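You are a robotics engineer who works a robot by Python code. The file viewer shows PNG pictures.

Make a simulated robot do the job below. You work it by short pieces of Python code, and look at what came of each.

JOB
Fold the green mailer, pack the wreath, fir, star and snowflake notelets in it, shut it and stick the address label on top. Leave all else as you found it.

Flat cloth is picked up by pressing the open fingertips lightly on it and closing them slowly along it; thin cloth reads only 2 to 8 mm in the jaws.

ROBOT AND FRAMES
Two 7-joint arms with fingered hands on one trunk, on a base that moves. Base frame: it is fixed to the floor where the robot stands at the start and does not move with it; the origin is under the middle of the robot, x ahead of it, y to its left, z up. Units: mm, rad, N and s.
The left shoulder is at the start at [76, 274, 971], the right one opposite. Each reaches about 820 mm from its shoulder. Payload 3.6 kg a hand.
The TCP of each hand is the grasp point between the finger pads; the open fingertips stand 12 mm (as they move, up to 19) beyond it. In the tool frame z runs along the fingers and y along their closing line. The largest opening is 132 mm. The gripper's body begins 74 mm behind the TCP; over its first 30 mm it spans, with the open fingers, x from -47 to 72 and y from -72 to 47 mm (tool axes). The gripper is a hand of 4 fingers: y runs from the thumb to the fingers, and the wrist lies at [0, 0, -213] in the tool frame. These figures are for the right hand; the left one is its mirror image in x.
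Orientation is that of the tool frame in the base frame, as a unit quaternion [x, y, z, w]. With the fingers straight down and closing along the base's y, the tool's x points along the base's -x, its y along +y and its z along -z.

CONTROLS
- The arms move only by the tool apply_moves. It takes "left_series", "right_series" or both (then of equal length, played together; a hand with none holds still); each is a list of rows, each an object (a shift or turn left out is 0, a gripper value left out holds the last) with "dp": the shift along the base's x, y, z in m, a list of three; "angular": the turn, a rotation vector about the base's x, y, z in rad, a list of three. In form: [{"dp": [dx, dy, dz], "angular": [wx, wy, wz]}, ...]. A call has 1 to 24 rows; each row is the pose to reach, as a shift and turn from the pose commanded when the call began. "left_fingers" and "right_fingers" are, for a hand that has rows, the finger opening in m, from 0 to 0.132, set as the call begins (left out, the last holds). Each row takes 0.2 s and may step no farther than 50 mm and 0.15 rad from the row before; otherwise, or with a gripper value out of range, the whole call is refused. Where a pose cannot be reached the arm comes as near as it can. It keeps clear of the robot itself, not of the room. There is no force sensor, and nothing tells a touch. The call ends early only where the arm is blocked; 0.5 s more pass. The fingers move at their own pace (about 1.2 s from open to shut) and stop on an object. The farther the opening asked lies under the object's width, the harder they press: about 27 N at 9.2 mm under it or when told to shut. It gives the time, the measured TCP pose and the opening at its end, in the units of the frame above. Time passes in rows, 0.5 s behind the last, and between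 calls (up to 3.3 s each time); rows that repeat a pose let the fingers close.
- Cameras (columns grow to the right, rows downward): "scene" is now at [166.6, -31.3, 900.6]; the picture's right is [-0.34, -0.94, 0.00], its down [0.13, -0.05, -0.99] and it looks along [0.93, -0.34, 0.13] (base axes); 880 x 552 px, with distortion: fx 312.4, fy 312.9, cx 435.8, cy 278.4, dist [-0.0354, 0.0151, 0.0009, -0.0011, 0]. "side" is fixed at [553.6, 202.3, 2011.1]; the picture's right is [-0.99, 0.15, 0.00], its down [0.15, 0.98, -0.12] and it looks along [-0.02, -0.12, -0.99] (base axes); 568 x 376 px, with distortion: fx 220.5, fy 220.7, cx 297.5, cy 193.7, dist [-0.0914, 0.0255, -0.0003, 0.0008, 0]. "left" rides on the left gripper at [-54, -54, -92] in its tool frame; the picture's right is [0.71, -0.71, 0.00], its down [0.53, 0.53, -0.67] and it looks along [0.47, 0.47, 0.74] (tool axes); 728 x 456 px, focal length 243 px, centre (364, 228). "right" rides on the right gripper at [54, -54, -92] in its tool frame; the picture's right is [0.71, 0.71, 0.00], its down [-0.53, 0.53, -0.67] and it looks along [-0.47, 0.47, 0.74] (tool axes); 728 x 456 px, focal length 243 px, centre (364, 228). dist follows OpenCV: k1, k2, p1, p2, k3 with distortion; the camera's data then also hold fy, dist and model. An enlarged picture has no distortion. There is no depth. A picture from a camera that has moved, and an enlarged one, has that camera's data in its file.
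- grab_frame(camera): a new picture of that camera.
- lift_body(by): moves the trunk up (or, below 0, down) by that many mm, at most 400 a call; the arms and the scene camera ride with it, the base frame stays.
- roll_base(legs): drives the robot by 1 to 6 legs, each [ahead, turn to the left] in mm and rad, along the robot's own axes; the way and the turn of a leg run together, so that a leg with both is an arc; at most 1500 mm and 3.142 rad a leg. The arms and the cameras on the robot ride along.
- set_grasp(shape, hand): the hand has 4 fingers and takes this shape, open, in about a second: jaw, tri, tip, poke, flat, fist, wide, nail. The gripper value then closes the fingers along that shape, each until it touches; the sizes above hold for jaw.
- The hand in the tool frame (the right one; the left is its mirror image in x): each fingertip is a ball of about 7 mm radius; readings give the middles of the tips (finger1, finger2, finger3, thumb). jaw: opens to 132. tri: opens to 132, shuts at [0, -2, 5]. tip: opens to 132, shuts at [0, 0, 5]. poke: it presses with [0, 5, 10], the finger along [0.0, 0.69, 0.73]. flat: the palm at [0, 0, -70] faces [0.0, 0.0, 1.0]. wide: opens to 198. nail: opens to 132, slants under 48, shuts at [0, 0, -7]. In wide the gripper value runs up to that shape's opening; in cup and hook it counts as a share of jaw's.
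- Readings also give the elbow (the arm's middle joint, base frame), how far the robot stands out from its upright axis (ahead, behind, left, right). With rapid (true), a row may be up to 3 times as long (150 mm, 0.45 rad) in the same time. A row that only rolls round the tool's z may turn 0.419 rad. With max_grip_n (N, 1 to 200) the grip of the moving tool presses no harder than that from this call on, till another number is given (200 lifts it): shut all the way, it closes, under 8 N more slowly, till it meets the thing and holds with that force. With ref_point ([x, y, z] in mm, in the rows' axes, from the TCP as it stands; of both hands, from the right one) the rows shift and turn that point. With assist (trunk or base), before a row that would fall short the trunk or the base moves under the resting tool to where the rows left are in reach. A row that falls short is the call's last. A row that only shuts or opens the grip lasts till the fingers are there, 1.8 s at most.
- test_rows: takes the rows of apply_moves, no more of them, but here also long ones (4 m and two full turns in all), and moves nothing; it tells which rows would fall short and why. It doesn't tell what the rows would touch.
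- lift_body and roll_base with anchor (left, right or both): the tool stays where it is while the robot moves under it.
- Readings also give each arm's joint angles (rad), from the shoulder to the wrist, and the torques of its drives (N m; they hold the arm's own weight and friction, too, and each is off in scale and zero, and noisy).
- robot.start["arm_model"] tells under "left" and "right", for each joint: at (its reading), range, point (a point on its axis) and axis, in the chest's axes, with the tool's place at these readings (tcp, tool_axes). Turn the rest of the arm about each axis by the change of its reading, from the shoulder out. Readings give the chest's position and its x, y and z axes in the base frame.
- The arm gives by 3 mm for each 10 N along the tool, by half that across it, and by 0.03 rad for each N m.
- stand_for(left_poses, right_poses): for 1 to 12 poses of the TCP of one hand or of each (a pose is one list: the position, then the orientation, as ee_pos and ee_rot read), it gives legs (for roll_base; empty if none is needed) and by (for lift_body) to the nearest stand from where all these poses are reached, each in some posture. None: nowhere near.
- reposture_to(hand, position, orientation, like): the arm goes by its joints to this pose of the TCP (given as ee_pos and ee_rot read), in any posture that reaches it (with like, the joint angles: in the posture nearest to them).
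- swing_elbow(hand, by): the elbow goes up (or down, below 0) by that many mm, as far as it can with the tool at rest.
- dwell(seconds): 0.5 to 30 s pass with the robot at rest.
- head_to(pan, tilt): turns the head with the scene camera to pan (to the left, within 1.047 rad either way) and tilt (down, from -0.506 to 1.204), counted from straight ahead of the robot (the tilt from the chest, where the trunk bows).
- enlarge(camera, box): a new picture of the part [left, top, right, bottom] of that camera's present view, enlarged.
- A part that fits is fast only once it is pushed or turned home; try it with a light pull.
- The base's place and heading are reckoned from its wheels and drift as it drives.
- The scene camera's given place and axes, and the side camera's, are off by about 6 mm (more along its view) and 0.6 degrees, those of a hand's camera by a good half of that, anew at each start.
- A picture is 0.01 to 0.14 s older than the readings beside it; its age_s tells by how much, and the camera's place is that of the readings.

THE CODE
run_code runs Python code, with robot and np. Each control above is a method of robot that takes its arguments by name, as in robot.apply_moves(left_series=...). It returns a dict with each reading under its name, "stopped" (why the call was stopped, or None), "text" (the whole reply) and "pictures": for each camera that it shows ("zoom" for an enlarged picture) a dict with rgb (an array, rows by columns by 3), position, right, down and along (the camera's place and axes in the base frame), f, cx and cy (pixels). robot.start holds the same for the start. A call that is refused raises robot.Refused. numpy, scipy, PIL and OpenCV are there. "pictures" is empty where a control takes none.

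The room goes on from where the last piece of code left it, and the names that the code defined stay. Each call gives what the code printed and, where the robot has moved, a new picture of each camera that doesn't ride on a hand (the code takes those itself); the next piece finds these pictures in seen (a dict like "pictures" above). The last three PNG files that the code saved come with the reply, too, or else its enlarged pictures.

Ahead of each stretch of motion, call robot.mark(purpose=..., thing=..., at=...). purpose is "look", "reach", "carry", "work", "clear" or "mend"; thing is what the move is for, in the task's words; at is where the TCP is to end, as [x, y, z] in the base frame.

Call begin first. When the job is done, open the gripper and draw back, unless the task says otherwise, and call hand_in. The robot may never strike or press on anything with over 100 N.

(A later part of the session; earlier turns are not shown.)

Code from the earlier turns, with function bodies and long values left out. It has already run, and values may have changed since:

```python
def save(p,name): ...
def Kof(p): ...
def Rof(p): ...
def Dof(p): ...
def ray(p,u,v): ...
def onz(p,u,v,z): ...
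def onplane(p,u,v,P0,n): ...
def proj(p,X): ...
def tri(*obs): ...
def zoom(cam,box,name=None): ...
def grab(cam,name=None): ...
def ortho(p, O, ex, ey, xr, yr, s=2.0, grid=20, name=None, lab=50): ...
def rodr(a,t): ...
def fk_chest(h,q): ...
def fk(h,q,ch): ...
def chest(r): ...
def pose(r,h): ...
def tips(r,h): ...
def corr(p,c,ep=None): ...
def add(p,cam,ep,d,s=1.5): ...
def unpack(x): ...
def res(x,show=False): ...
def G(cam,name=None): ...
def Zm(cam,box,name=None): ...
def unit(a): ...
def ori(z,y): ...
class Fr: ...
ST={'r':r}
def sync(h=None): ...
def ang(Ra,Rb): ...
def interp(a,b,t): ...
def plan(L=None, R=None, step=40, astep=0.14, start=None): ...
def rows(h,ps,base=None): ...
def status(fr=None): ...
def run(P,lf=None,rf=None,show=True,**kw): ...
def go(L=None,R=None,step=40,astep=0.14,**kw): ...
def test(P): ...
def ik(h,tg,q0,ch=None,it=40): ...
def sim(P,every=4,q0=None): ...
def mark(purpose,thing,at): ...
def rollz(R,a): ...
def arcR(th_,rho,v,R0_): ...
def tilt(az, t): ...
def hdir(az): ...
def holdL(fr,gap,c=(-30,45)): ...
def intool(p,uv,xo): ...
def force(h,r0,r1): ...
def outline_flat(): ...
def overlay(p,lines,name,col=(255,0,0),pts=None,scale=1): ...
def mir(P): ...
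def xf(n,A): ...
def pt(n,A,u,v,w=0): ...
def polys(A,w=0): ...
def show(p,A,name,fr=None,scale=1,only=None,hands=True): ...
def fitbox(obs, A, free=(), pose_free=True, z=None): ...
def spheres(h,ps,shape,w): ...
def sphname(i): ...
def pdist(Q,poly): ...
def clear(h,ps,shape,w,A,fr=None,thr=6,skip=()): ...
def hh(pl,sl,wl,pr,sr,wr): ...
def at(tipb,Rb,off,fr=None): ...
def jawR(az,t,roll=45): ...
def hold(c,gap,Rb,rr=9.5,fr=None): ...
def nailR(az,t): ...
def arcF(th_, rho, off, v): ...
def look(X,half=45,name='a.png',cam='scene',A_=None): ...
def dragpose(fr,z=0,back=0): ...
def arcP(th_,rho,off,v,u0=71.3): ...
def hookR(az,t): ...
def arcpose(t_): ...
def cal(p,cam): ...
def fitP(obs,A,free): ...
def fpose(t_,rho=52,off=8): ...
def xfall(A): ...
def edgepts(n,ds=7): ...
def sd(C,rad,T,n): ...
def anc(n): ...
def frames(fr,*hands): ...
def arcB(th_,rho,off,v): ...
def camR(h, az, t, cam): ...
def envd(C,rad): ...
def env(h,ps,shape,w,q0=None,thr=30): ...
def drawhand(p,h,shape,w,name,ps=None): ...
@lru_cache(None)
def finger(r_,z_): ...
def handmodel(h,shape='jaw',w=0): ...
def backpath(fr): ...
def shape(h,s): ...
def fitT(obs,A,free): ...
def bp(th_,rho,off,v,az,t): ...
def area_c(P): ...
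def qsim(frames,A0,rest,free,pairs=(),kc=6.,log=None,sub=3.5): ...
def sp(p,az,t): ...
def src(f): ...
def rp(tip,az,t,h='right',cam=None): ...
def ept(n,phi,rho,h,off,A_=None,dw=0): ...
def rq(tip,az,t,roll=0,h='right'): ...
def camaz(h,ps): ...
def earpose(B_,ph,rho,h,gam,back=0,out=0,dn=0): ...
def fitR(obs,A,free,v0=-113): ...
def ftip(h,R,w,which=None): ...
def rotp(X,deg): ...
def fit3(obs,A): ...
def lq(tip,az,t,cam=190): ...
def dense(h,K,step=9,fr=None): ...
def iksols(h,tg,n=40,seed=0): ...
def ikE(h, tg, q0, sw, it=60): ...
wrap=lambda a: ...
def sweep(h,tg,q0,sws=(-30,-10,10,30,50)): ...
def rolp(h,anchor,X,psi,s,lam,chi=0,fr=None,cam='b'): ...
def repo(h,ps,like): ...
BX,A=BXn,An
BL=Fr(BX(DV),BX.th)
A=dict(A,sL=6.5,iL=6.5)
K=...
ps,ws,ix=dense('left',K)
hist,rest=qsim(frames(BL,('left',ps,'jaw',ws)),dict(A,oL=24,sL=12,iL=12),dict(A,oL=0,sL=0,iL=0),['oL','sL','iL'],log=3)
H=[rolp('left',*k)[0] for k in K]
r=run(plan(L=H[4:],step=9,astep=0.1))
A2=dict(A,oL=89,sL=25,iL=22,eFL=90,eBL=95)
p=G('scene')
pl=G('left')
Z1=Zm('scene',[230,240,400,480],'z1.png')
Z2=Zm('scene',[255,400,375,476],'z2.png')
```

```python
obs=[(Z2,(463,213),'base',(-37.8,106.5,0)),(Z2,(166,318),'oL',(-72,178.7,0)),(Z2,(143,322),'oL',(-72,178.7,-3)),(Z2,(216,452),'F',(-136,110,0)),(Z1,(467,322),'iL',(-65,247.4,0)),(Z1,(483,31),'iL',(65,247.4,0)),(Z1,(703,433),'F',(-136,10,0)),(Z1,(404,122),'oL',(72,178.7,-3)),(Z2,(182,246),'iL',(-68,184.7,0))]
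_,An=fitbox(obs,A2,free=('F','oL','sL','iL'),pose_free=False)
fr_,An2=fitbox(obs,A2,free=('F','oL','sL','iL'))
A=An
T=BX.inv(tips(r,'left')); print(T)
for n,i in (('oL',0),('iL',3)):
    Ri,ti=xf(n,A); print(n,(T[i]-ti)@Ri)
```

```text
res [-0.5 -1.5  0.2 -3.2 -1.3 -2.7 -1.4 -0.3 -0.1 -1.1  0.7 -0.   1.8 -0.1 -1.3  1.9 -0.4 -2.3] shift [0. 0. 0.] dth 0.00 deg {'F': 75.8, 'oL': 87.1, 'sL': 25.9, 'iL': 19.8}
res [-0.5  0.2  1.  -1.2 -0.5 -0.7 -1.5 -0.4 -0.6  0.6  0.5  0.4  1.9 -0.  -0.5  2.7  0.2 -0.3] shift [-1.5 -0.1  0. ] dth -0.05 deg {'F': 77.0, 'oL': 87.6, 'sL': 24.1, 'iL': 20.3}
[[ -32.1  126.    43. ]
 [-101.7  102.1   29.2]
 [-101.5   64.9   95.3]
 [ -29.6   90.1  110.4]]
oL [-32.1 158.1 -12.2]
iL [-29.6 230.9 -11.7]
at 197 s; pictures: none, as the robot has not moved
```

```python
K2=[('OB',(-30,121,41),131,76,24,0),('OB',(-29,121,37),142,76,25,0),('OB',(-29,122,37),145,76,25,0)]
H=[rolp('left',*k)[0] for k in K2]
for k in K2: print({a:np.round(b).astype(int).tolist() for a,b in rolp('left',*k)[2].items()})
mark('work','left inner wall of the mailer',H[-1][0])
r=run(plan(L=H,step=8,astep=0.07))
A2=dict(A,oL=89,sL=48,iL=44)
p=G('scene'); show(p,A2,'s1.png',scale=2)
pl=G('left'); show(pl,A2,'l1.png',scale=2,fr=BL)
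```

```text
{'OB': [-30, 121, 41], 'IB': [-30, 71, 98], 'OF': [-99, 98, 21], 'IF': [-99, 48, 78]}
{'OB': [-29, 121, 37], 'IB': [-29, 61, 84], 'OF': [-98, 101, 12], 'IF': [-98, 41, 58]}
{'OB': [-29, 122, 37], 'IB': [-29, 60, 81], 'OF': [-98, 104, 11], 'IF': [-98, 41, 54]}
L tcp [-65.8  87.7  50.6] err [0.4 0.7 1.1] aerr 0.009 w 94.0 q [1.14, 0.62, -1.92, 2.34, -0.01, -1.14, -1.37] elb [ 314.2  391.2 1111.1]
   tau [7.73, 3.15, 2.16, 0.05, -0.08, 0.09, 0.14]
R tcp [ 27.3 -85.8  11.9] err [ 2.2  1.1 11.1] aerr 0.018 w 4.1 q [0.94, 0.58, -1.44, 2.0, -2.5, 1.64, 2.86] elb [ 289.5 -388.9 1062.7]
   tau [2.44, 2.49, -4.04, -1.15, 2.46, -0.48, -0.24]
t 198.3 chest [150.7, 5.0, 1212.0] stopped None
at 198 s; pictures: scene, side, s1.png, l1.png
```

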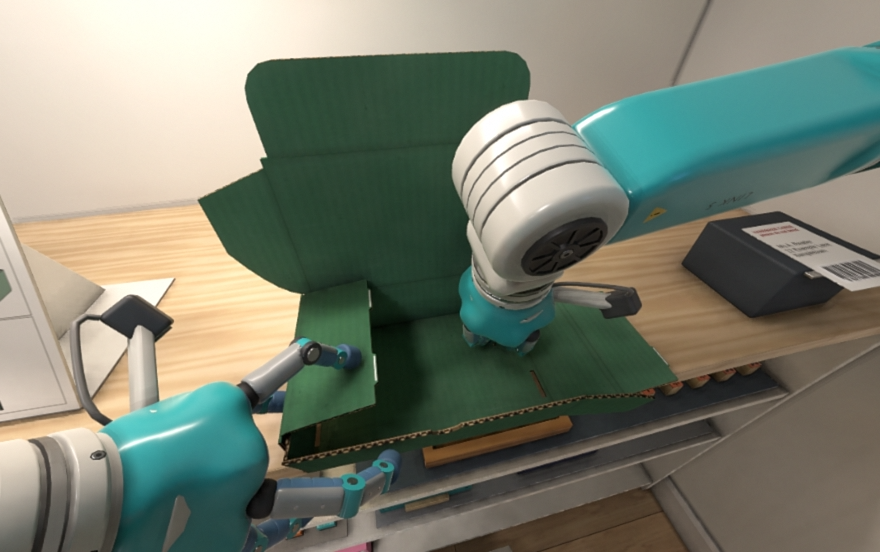

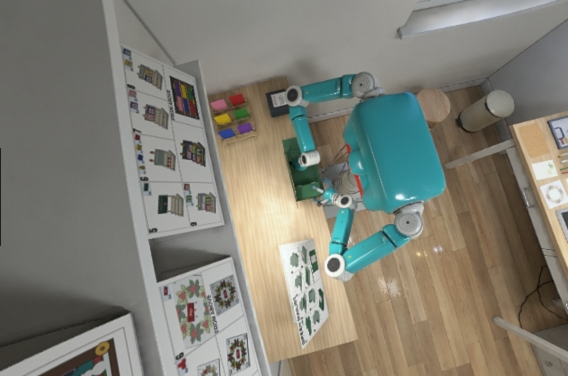

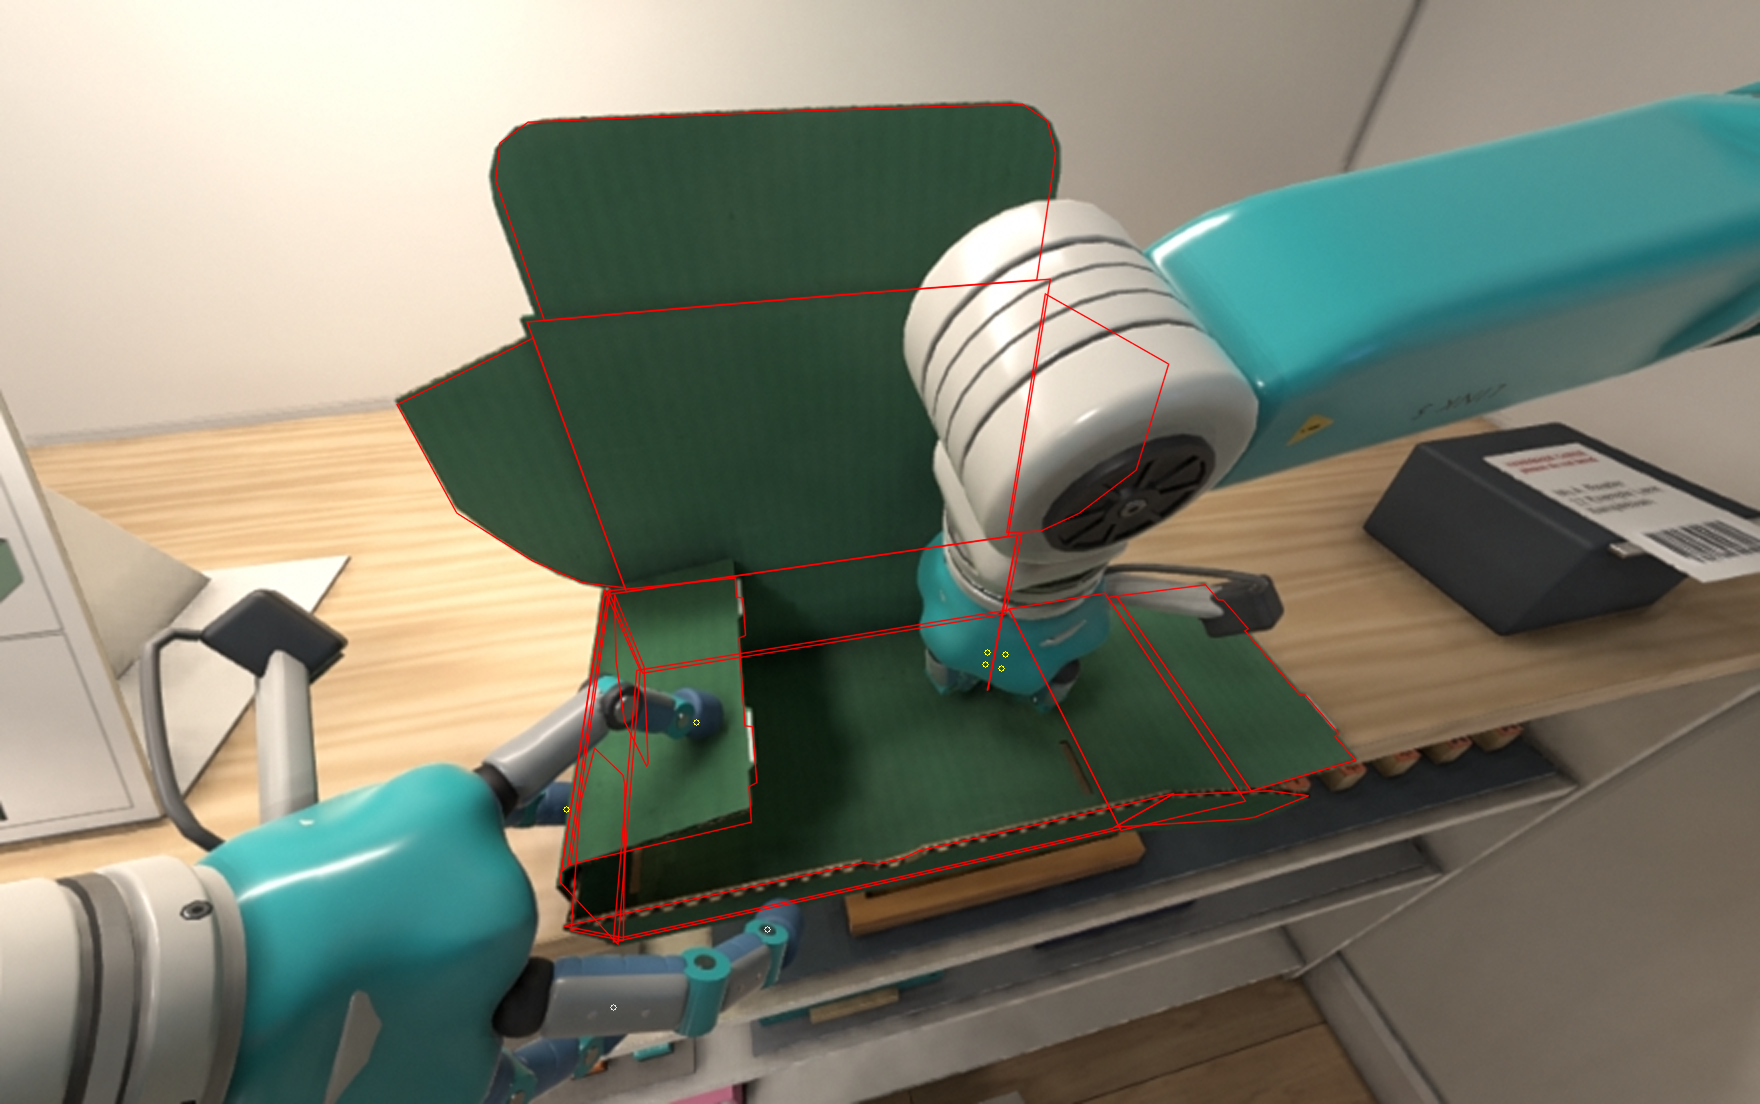

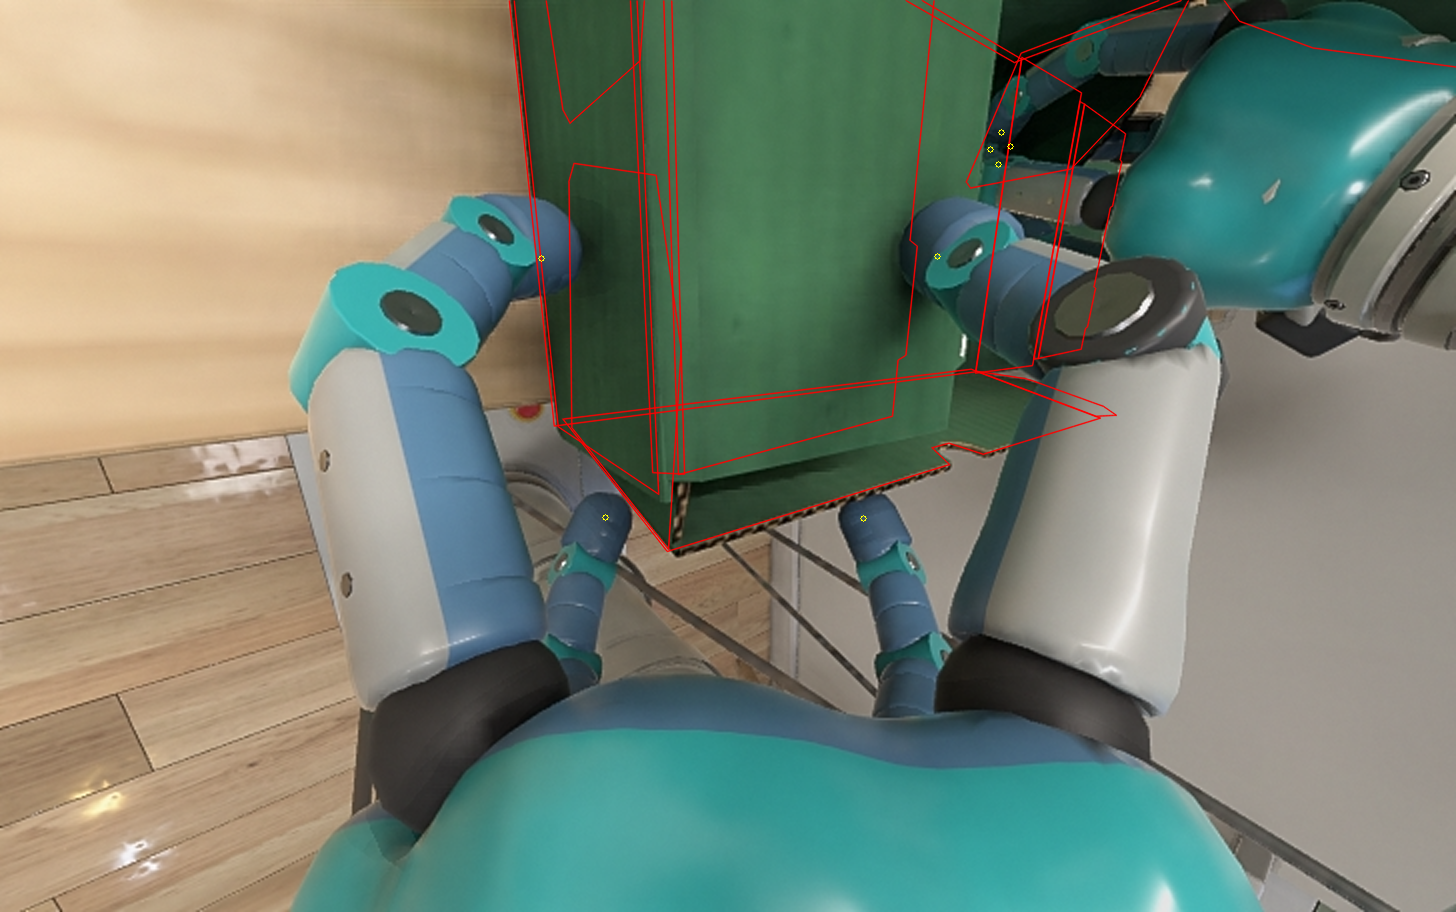

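```python
def rstep(h,k,step=8,**kw):
    ps_,w_,tp=rolp(h,*k); print(round(w_),{a:np.round(b).astype(int).tolist() for a,b in tp.items()})
    P=plan(**{'L' if h=='left' else 'R':[ps_]},step=step,astep=0.07)
    return run(P,**{'lf' if h=='left' else 'rf':w_},**kw)
r=rstep('left',('OB',(-29,123,38),150,66,24,0),show=False)
r=rstep('left',('OB',(-29,123,39),158,57,20,0))
A2=dict(A,oL=89,sL=58,iL=54,F=88)
p=G('scene'); show(p,A2,'s1.png',scale=2)
pl=G('left'); show(pl,A2,'l1.png',scale=2,fr=BL,only=('F','oL','iL','sL'))
```

```text
80 {'OB': [-29, 123, 38], 'IB': [-29, 66, 71], 'OF': [-89, 110, 15], 'IF': [-89, 52, 48]}
67 {'OB': [-29, 123, 39], 'IB': [-29, 70, 60], 'OF': [-83, 116, 21], 'IF': [-83, 63, 42]}
L tcp [-58.1  97.3  46.8] err [-0.  -0.2  1.6] aerr 0.005 w 65.6 q [1.32, 0.56, -1.92, 2.3, 0.38, -1.14, -1.48] elb [ 340.3  352.8 1159.4]
   tau [9.39, 5.65, 2.28, -1.58, -0.18, -0.53, 0.16]
R tcp [ 27.3 -85.8  11.9] err [ 2.2  1.1 11.1] aerr 0.018 w 4.1 q [0.94, 0.58, -1.44, 1.99, -2.5, 1.64, 2.86] elb [ 289.3 -388.4 1060. ]
   tau [2.15, 2.92, -3.95, -0.82, 2.5, -0.53, -0.25]
t 200.4 chest [150.6, 5.0, 1211.9] stopped None
at 200 s; pictures: scene, side, s1.png, l1.png
```

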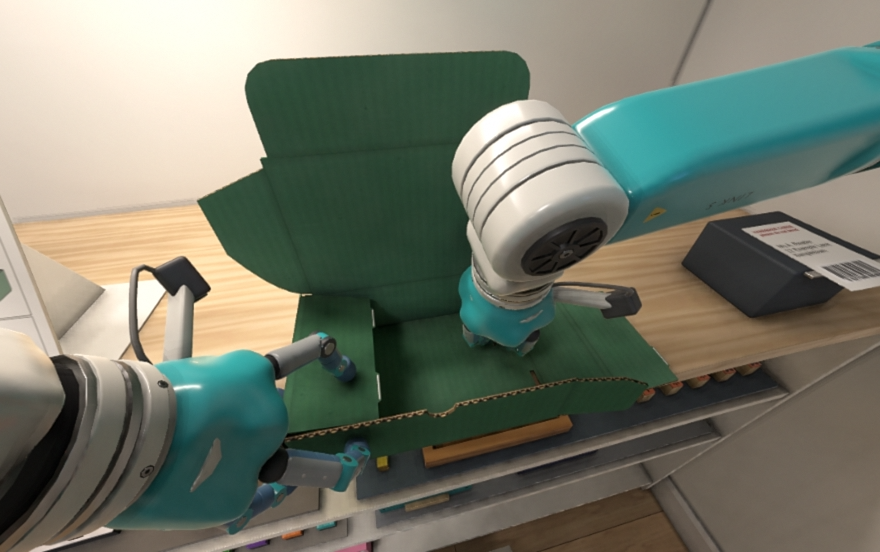

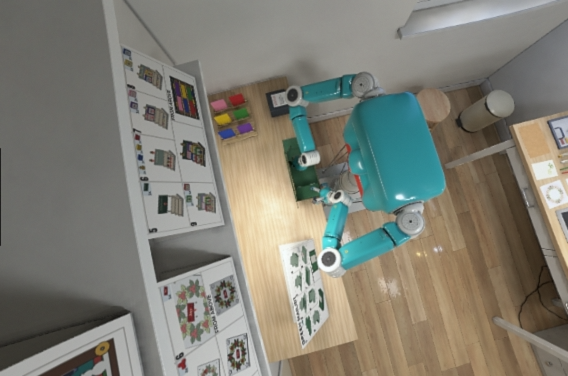

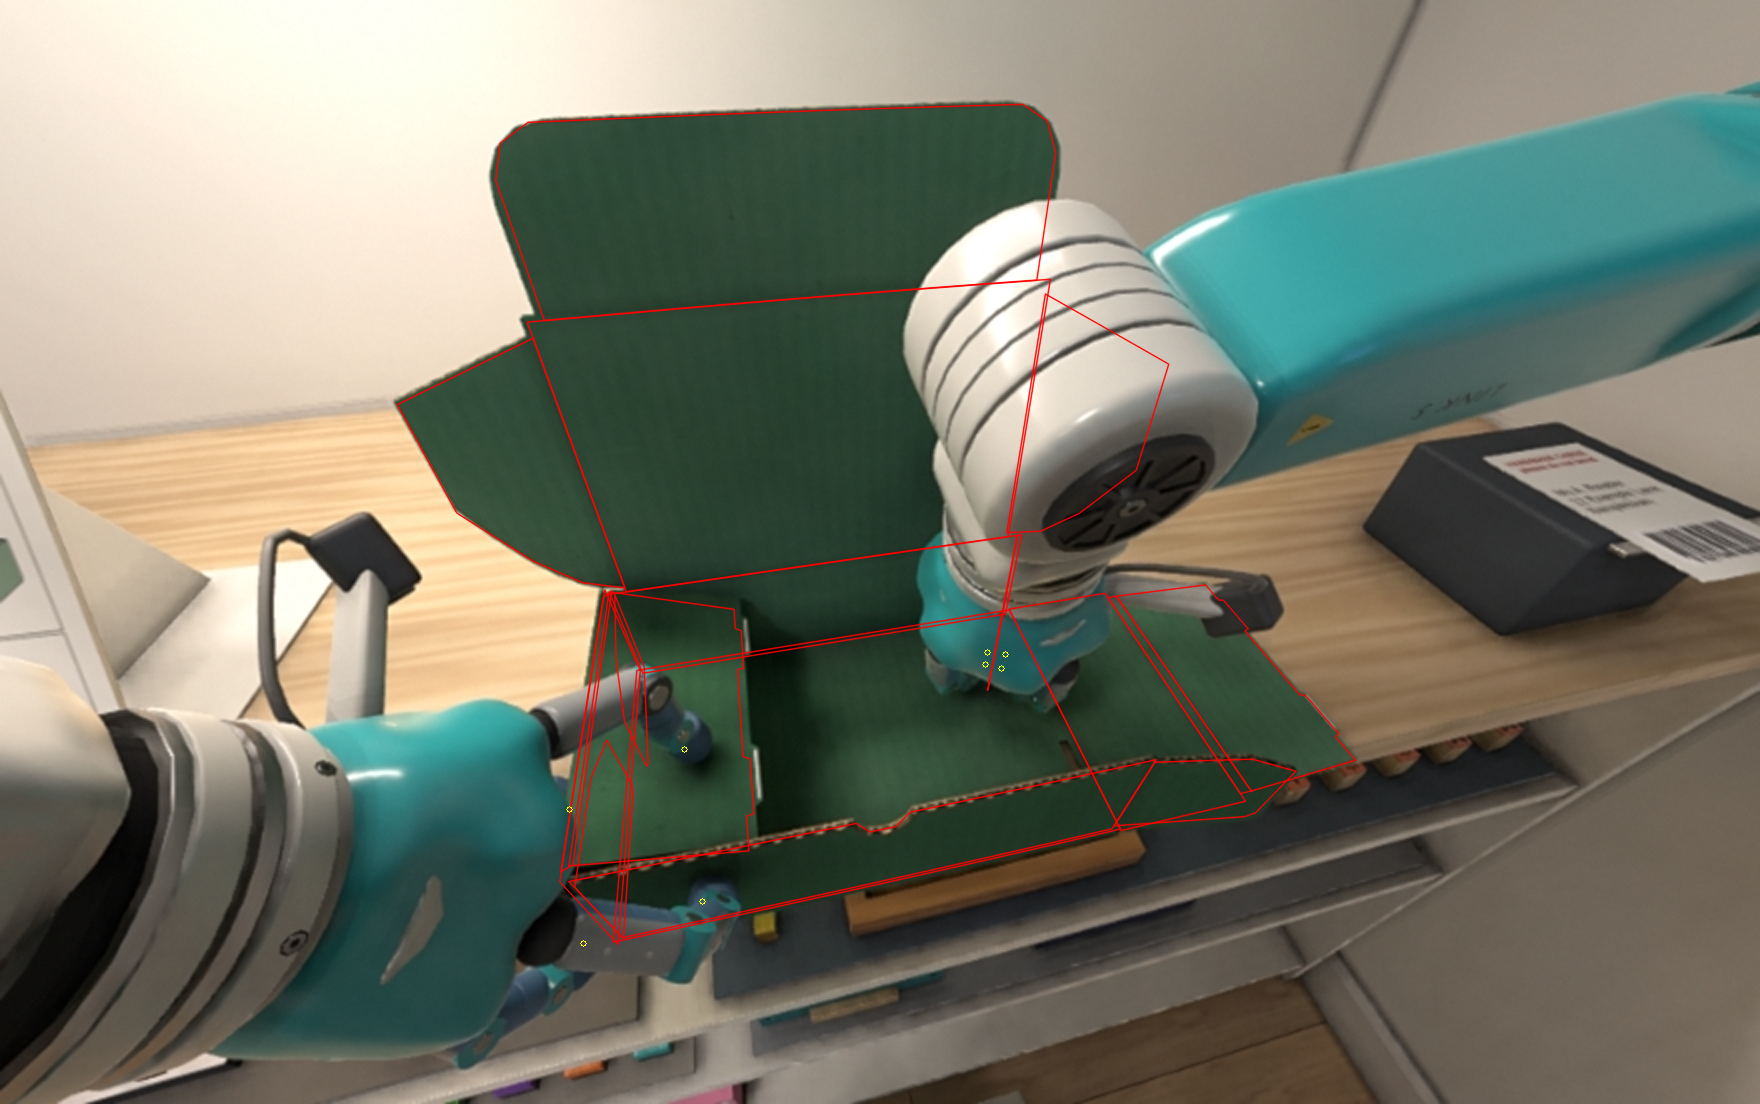

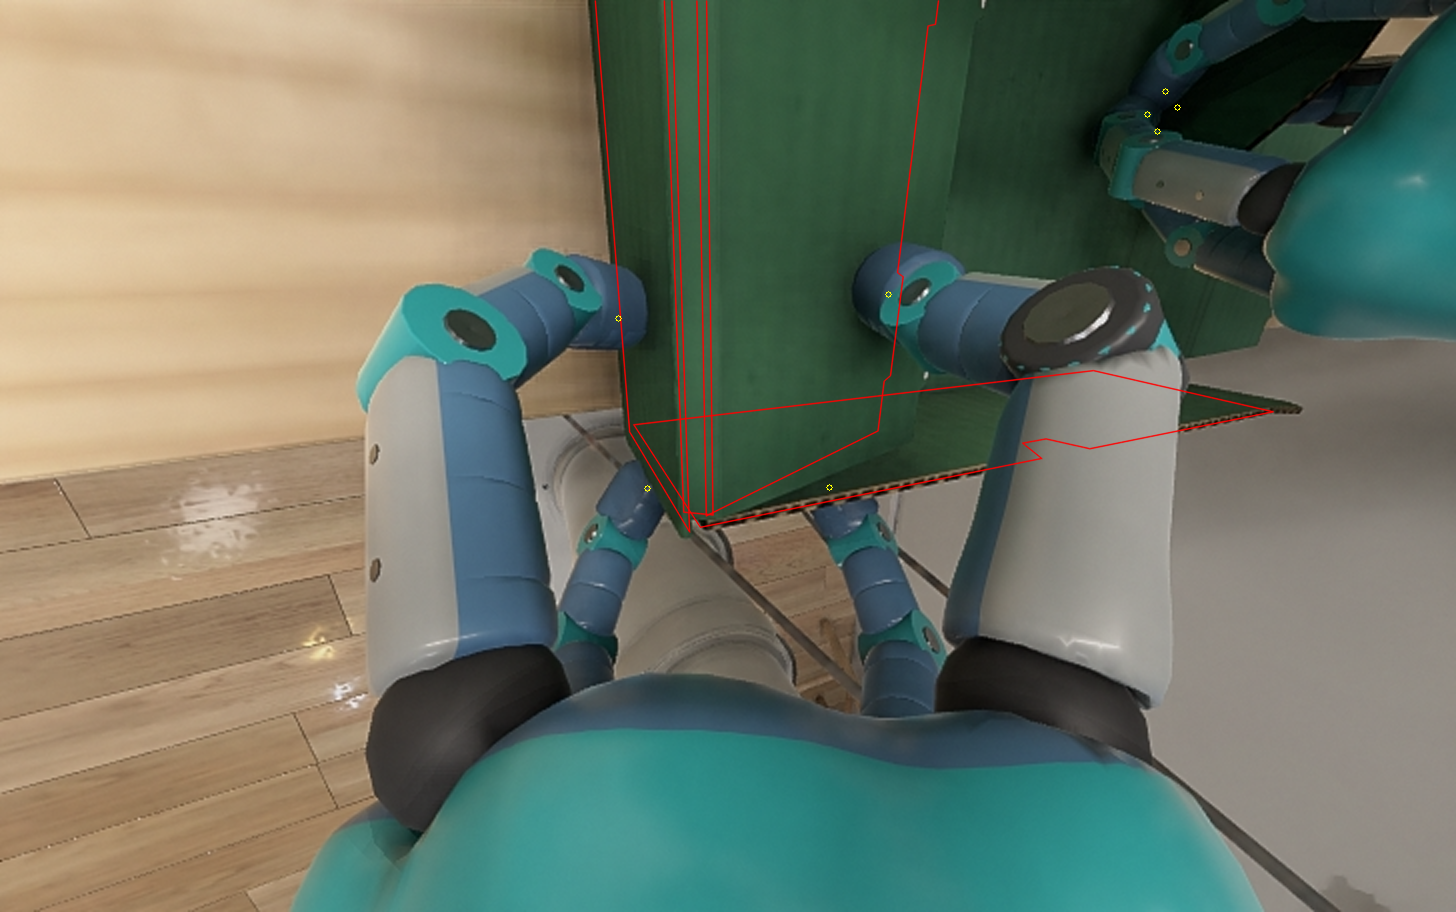

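```python
def kf(psi,s,lam,wo,vo=123,uf=-83): return ('OB',(uf+s*np.cos(np.radians(lam)),vo,wo),psi,s,lam,0)
r=rstep('left',kf(168,50,13,37),show=False)
r=rstep('left',kf(177,43,7,34),show=False)
r=rstep('left',kf(183,36,3,30))
A2=dict(A,oL=89,sL=82,iL=72,F=88)
p=G('scene'); show(p,A2,'s1.png',scale=2)
pl=G('left'); show(pl,A2,'l1.png',scale=2,fr=BL,only=('F','oL','iL','sL'))
```

```text
58 {'OB': [-34, 123, 37], 'IB': [-34, 74, 47], 'OF': [-83, 121, 26], 'IF': [-83, 72, 36]}
48 {'OB': [-40, 123, 34], 'IB': [-40, 80, 36], 'OF': [-83, 123, 29], 'IF': [-83, 80, 31]}
38 {'OB': [-47, 123, 30], 'IB': [-47, 87, 28], 'OF': [-83, 123, 28], 'IF': [-83, 87, 26]}
L tcp [-66.2 108.9  32. ] err [-0.4  1.4 -1.3] aerr 0.004 w 39.5 q [1.55, 0.35, -1.91, 2.03, 1.22, -1.09, -1.86] elb [ 357.6  274.1 1207.5]
   tau [10.21, 4.52, 4.42, -3.07, -0.97, 0.3, 0.22]
R tcp [ 27.4 -85.9  11.9] err [ 2.3  1.  11.1] aerr 0.019 w 4.1 q [0.94, 0.58, -1.44, 1.99, -2.5, 1.64, 2.86] elb [ 287.4 -387.8 1063.5]
   tau [2.49, 2.52, -3.93, -1.13, 2.54, -0.62, -0.27]
t 203.7 chest [150.5, 5.3, 1211.9] stopped None
at 204 s; pictures: scene, side, s1.png, l1.png
```

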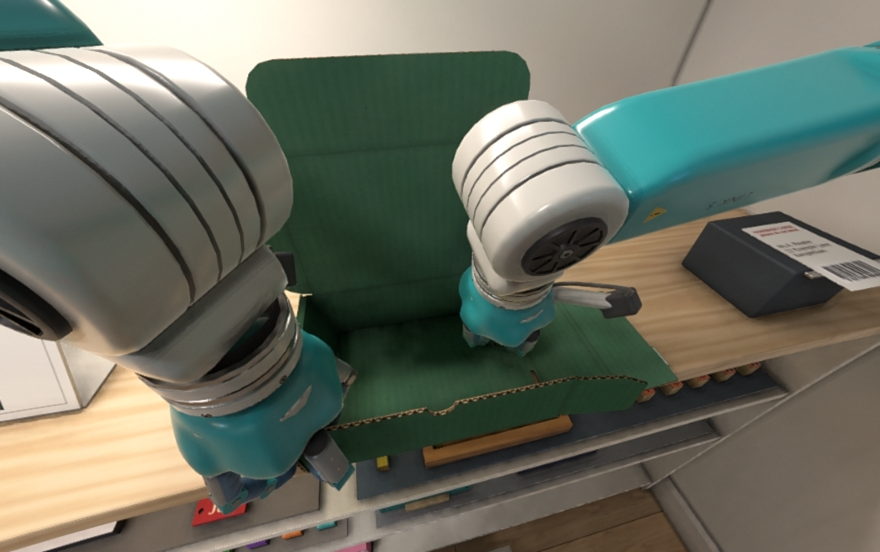

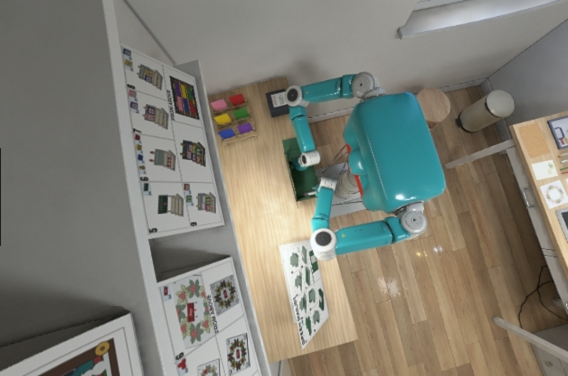

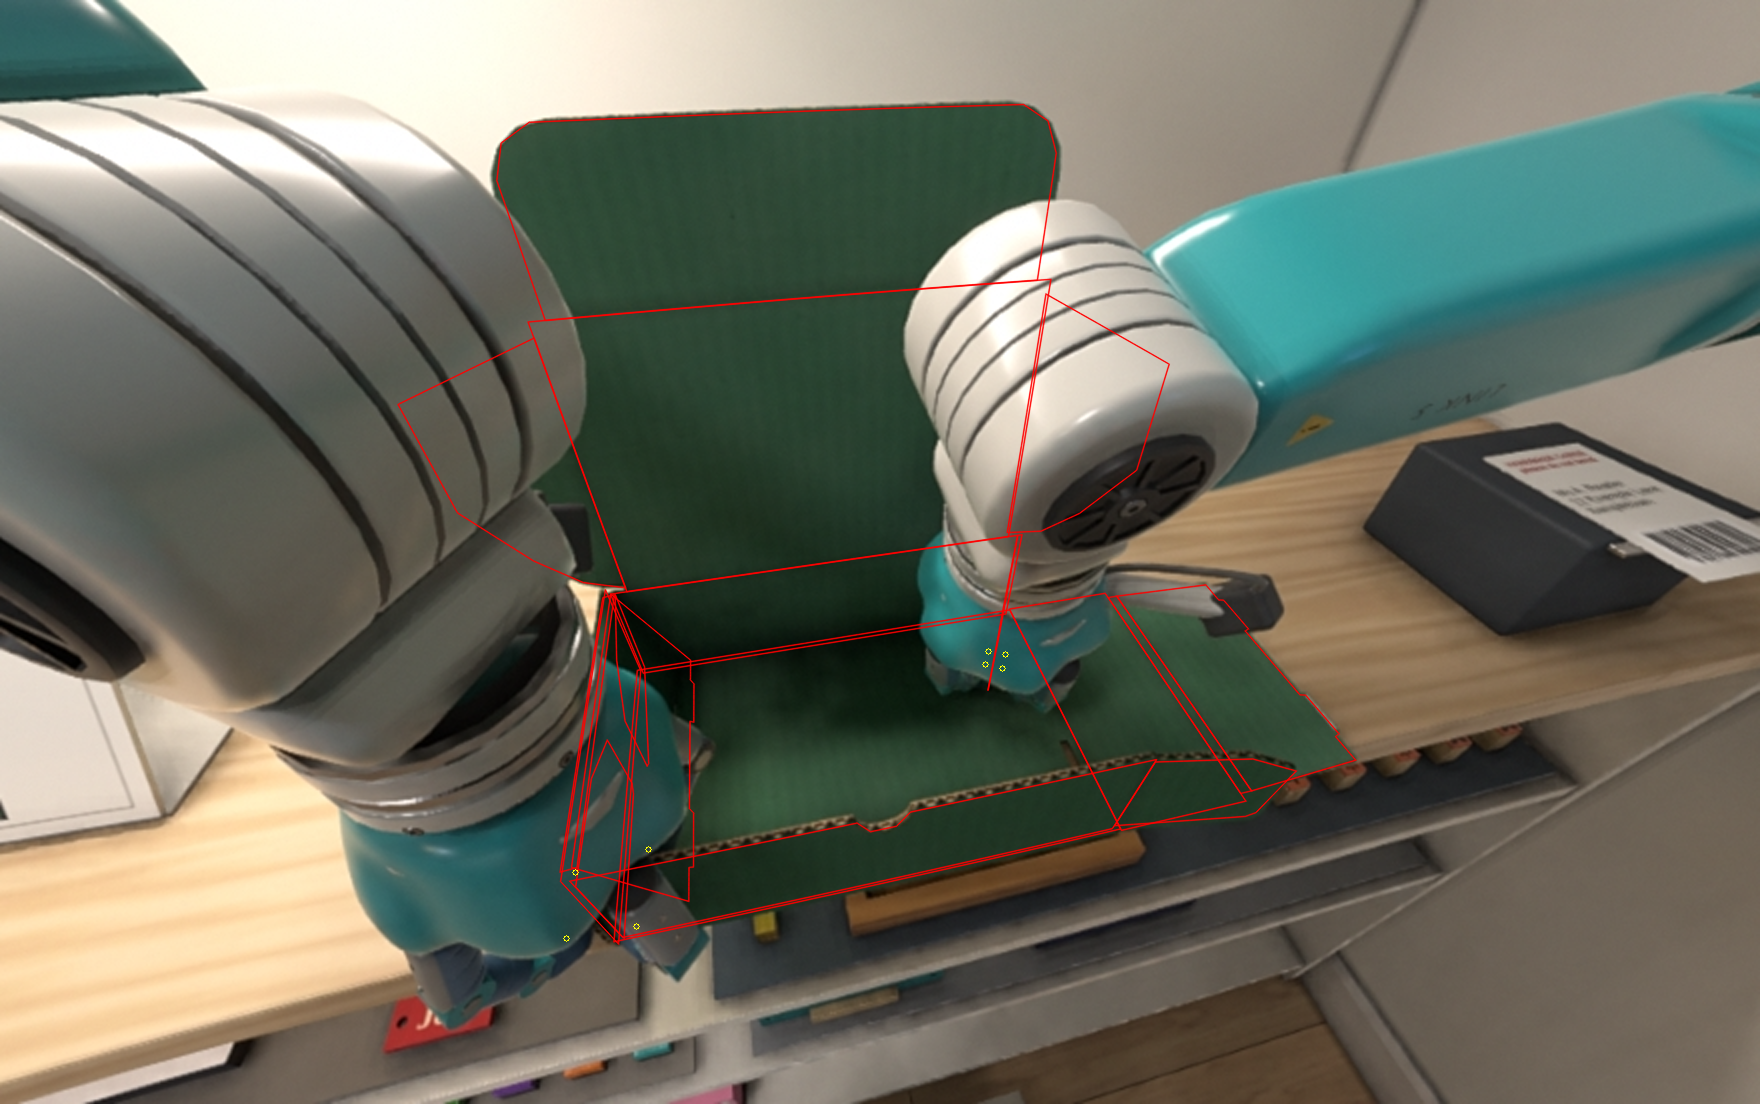

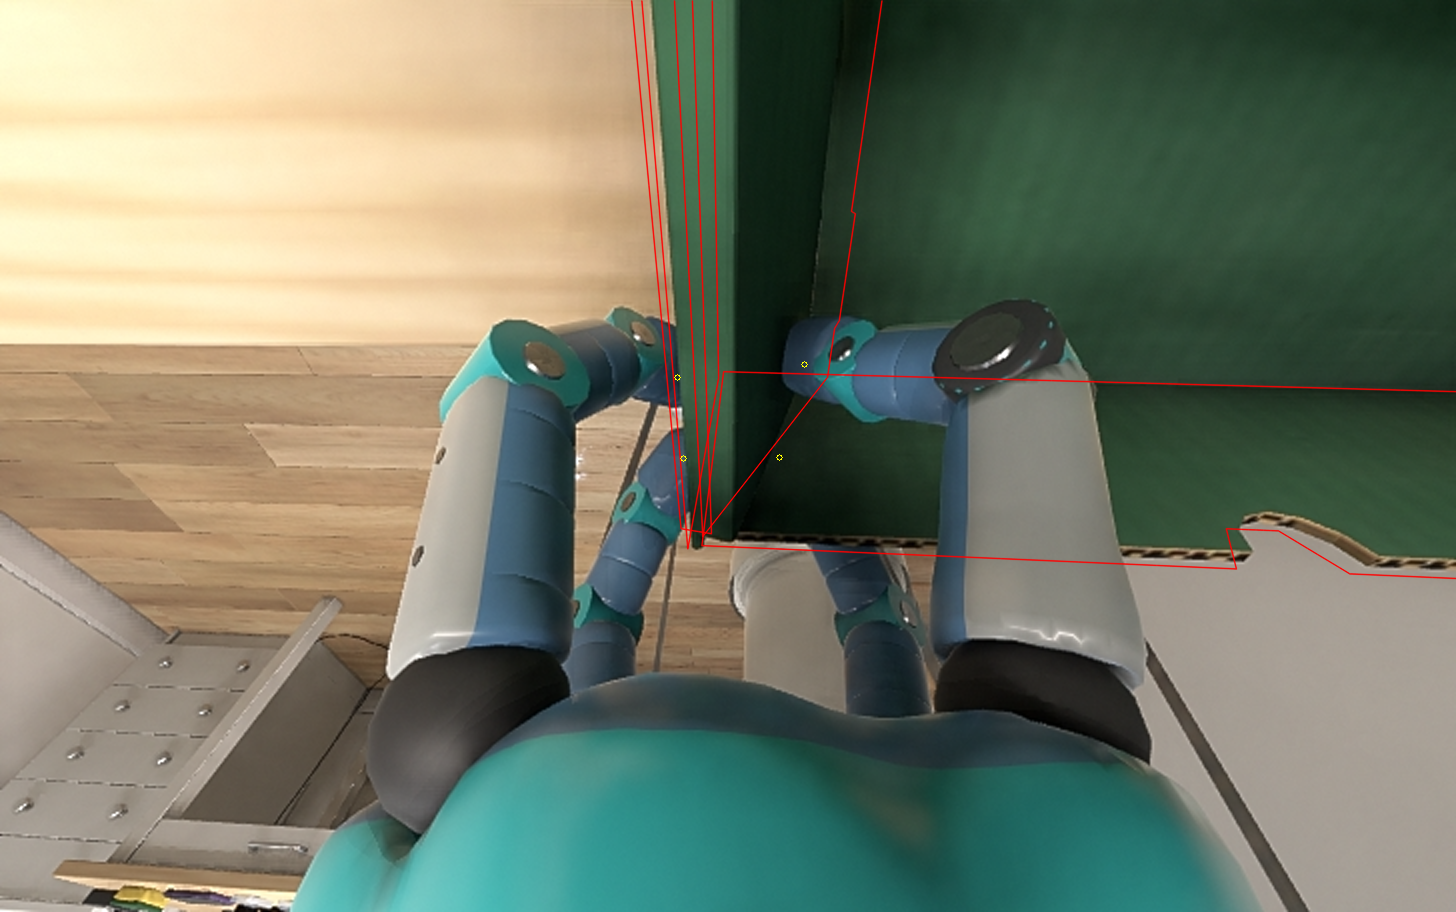

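```python
r=rstep('left',kf(183,28,0,27,vo=122.3,uf=-82),show=False)
r=rstep('left',kf(181,22,0,25,vo=120.5,uf=-80))
print(r['left_fingertips'])
pl=G('left','l0.png')
Z=Zm('left',[300,0,460,150],'z1.png')
Z2=look(BX([40,100,0]),30,'z2.png')
print(r['text'][-600:])
```

```text
26 {'OB': [-54, 122, 27], 'IB': [-54, 94, 26], 'OF': [-82, 122, 27], 'IF': [-82, 94, 26]}
18 {'OB': [-58, 120, 25], 'IB': [-58, 99, 25], 'OF': [-80, 120, 25], 'IF': [-80, 99, 25]}
L tcp [-72.6 113.9  30.4] err [-3.1  1.7  0.4] aerr 0.005 w 31.2 q [1.52, 0.4, -1.91, 2.04, 1.23, -1.04, -1.91] elb [ 357.8  288.2 1204.9]
   tau [10.62, 5.16, 4.11, -3.19, -0.96, 0.28, 0.26]
R tcp [ 27.5 -86.   11.9] err [ 2.4  0.8 11.1] aerr 0.021 w 4.1 q [0.94, 0.58, -1.44, 1.99, -2.5, 1.64, 2.86] elb [ 287.4 -387.8 1063.5]
   tau [2.2, 1.75, -4.15, -0.87, 2.62, -0.51, -0.24]
t 205.3 chest [150.4, 5.2, 1212.0] stopped None
[[-10.5, 0.2, -0.5], [0.2, 6.2, -3.3], [7.8, 0.6, -0.8], [0.1, -15.2, -0.6]]
9, -0.5, 2.8], [-1.2, 5.4, 3.1], [-6.5, -0.2, 4.2], [0.4, -7.4, 4.3]]
right_joint angles: [0.935, 0.576, -1.436, 1.993, -2.501, 1.641, 2.861]
right_joint torques: [2.2, 1.75, -4.15, -0.87, 2.62, -0.51, -0.24]
right_elbow: [471.3, -351.8, 1063.5]
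left joints allow a turn about the tool's z of: [1.222, -5.585]
trunk travel left (down, up): [-489.0, 186.0]
robot x, y, heading: [146.6, 5.4, 0.099]
stands out: [418.0, 261.0, 361.0, 447.0]
chest position: [150.4, 5.2, 1212.0]
chest axes: [[0.9946, 0.1027, -0.0108], [-0.1028, 0.9947, -0.0006], [0.0107, 0.0017, 0.9999]]
head pan, tilt: [-0.222, 0.721]
at 205 s; pictures: scene, side, l0.png, z1.png, z2.png
```

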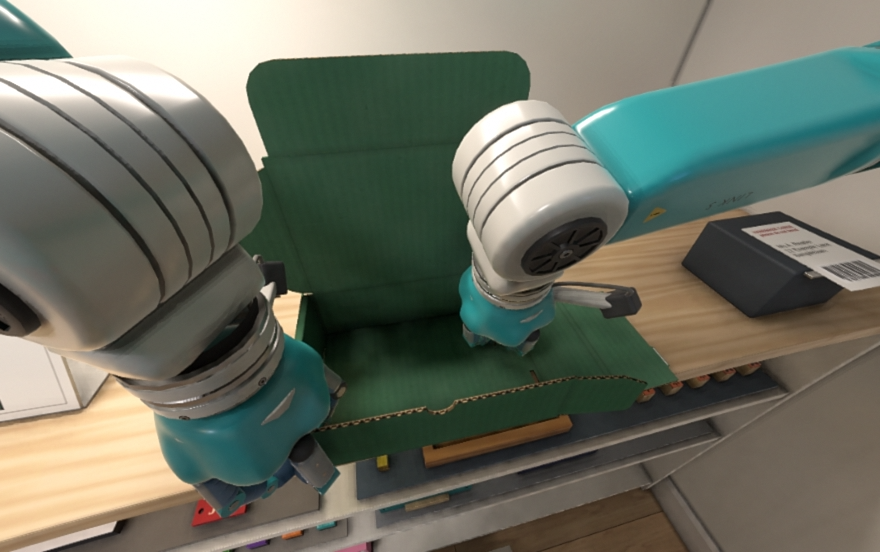

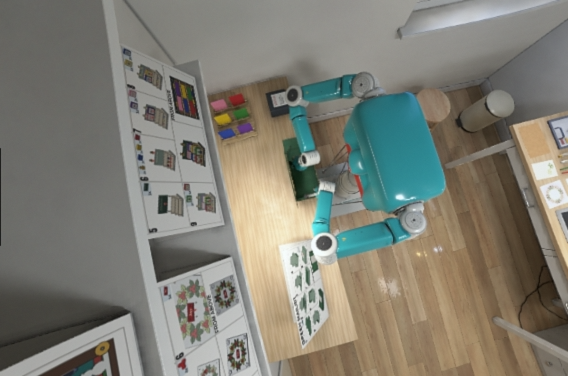

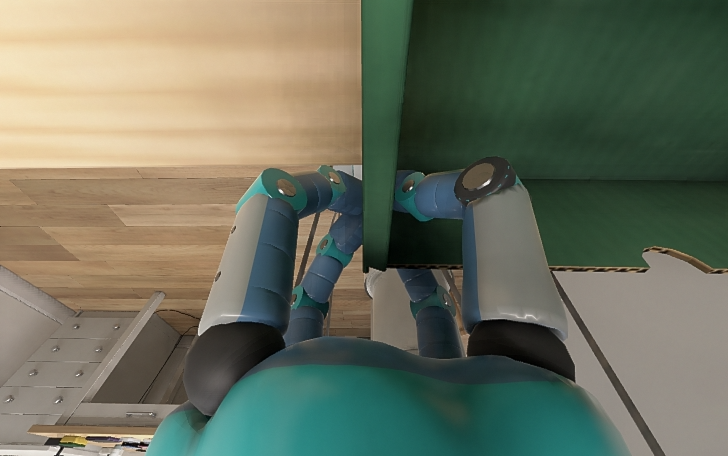

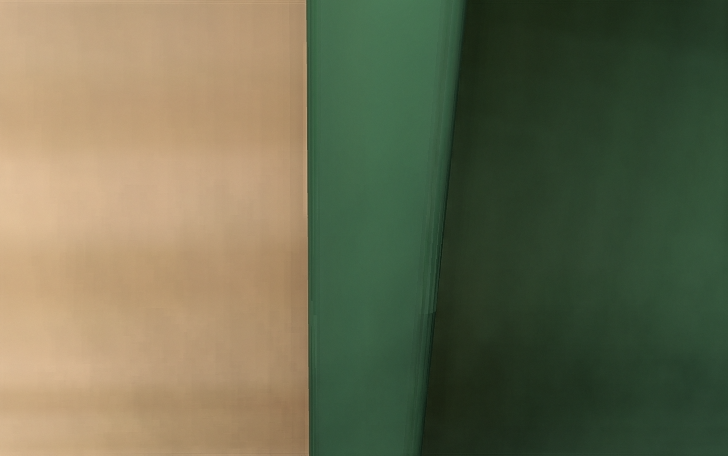

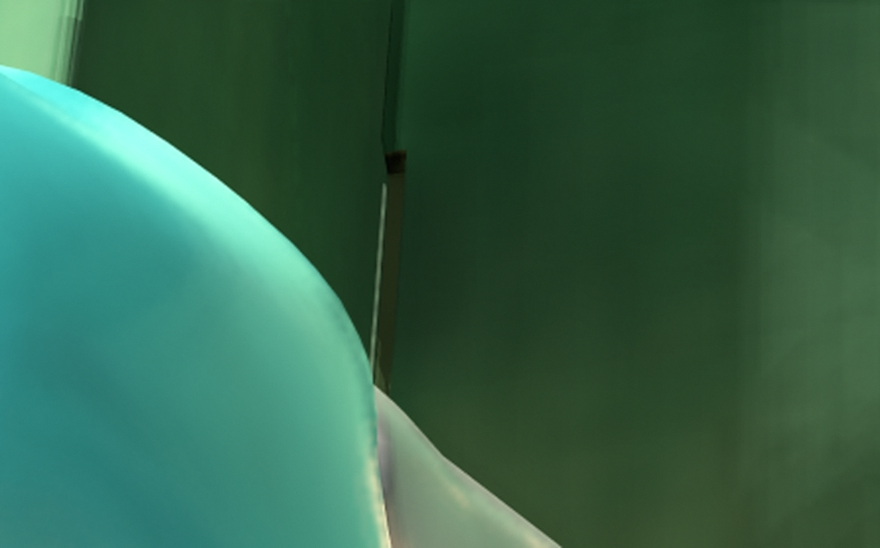

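```python
r1=ST['r']
k=kf(189,22,0,20.5,vo=120.5,uf=-80); ps_=rolp('left',*k)[0]
mark('work','left inner wall tabs of the mailer',ps_[0])
r=run(plan(L=[ps_],step=3,astep=0.05))
print(r['left_fingertips'],force('left',r1,r))
Z2=look(BX([40,100,0]),30,'z2.png')
pl=G('left','l0.png')
```

```text
L tcp [-72.5 112.3  27.9] err [-3.   0.8  4. ] aerr 0.006 w 31.7 q [1.55, 0.3, -1.91, 1.96, 1.34, -1.14, -1.92] elb [ 354.   255.9 1205.4]
   tau [8.81, 4.1, 2.8, -5.28, -2.04, 1.07, 0.26]
R tcp [ 27.5 -86.   11.9] err [ 2.4  0.8 11.1] aerr 0.021 w 4.1 q [0.94, 0.58, -1.44, 1.99, -2.5, 1.64, 2.86] elb [ 287.4 -387.8 1063.5]
   tau [2.02, 2.02, -4.17, -0.41, 2.9, -0.61, -0.25]
t 206.4 chest [149.3, 5.0, 1211.6] stopped None
[[-10.5, 0.2, -0.5], [0.2, 6.2, -3.3], [7.2, 0.6, -2.2], [-0.1, -14.0, -1.2]] [-3.1  3.9 13.3]
at 206 s; pictures: scene, side, z2.png, l0.png
```

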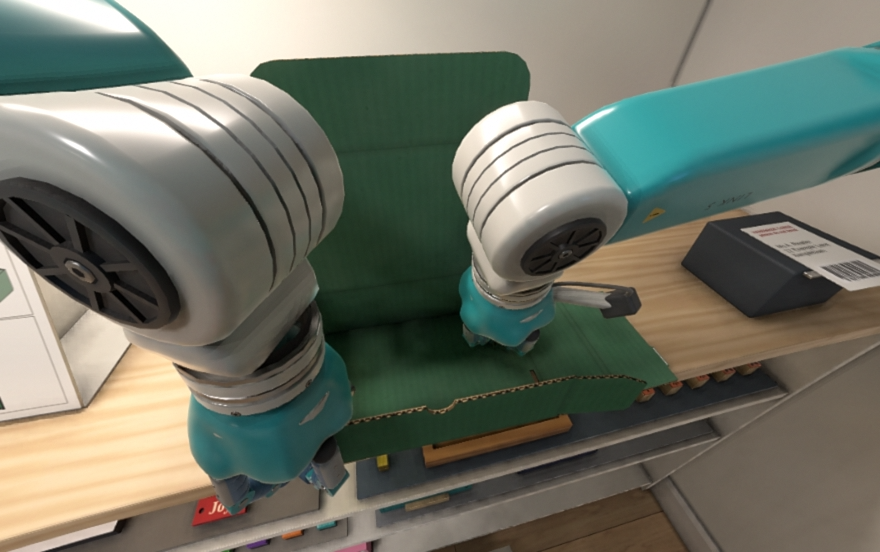

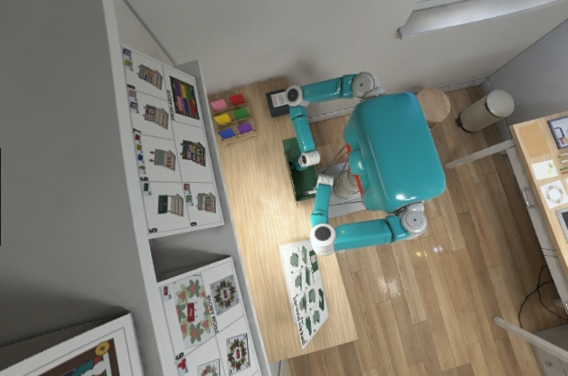

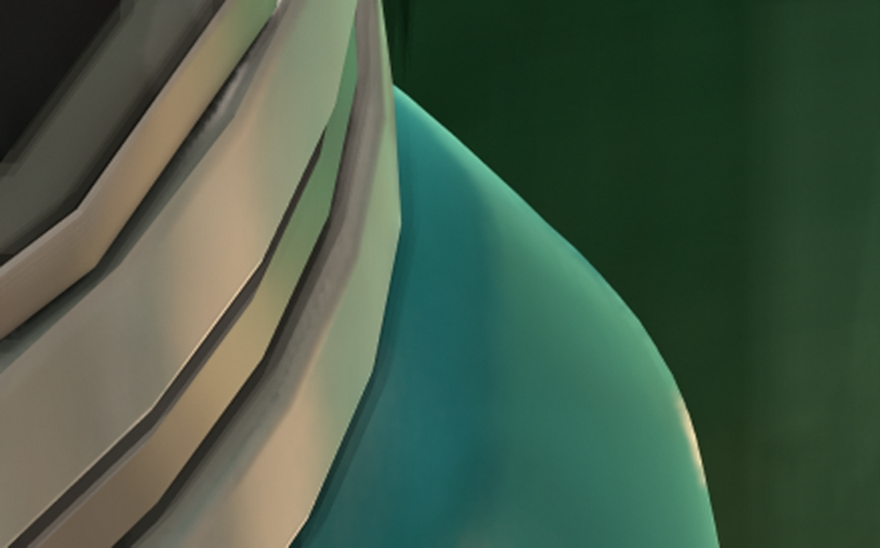

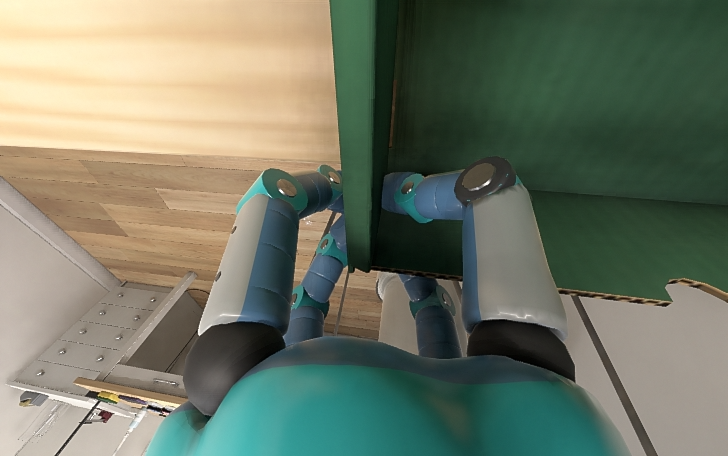

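```python
Za=Zm('left',[340,40,450,190],'z1.png')
k=('OB',(-50,127,28),181,35,0,0); ps_,w_,tp=rolp('left',*k); print(w_,tp)
mark('work','check that the left tabs hold',ps_[0])
r=run(plan(L=[ps_],step=4,astep=0.05),lf=w_)
print(r['left_fingertips'])
Z2=look(BX([40,100,0]),30,'z2.png')
pl=G('left','l0.png')
```

```text
36.297474683058326 {'OB': array([-50., 127.,  28.]), 'IB': array([-50. ,  92. ,  27.4]), 'OF': array([-85., 127.,  28.]), 'IF': array([-85. ,  92. ,  27.4])}
L tcp [-68.9 113.1  32.1] err [-0.9  1.  -0.8] aerr 0.008 w 34.8 q [1.53, 0.4, -1.9, 2.04, 1.24, -1.05, -1.91] elb [ 357.1  284.  1207. ]
   tau [10.86, 5.32, 4.65, -2.67, -0.65, -0.07, 0.19]
R tcp [ 27.8 -85.8  11.9] err [ 2.7  1.  11.1] aerr 0.020 w 4.1 q [0.94, 0.58, -1.44, 1.99, -2.5, 1.64, 2.86] elb [ 287.4 -387.8 1063.5]
   tau [2.07, 1.86, -4.04, -0.7, 2.45, -0.53, -0.28]
t 207.3 chest [150.0, 6.3, 1211.4] stopped None
[[-13.2, 0.6, 1.2], [0.3, 8.4, -2.1], [10.0, 0.1, -0.8], [-0.3, -16.3, 0.4]]
at 207 s; pictures: scene, side, z1.png, z2.png, l0.png
```

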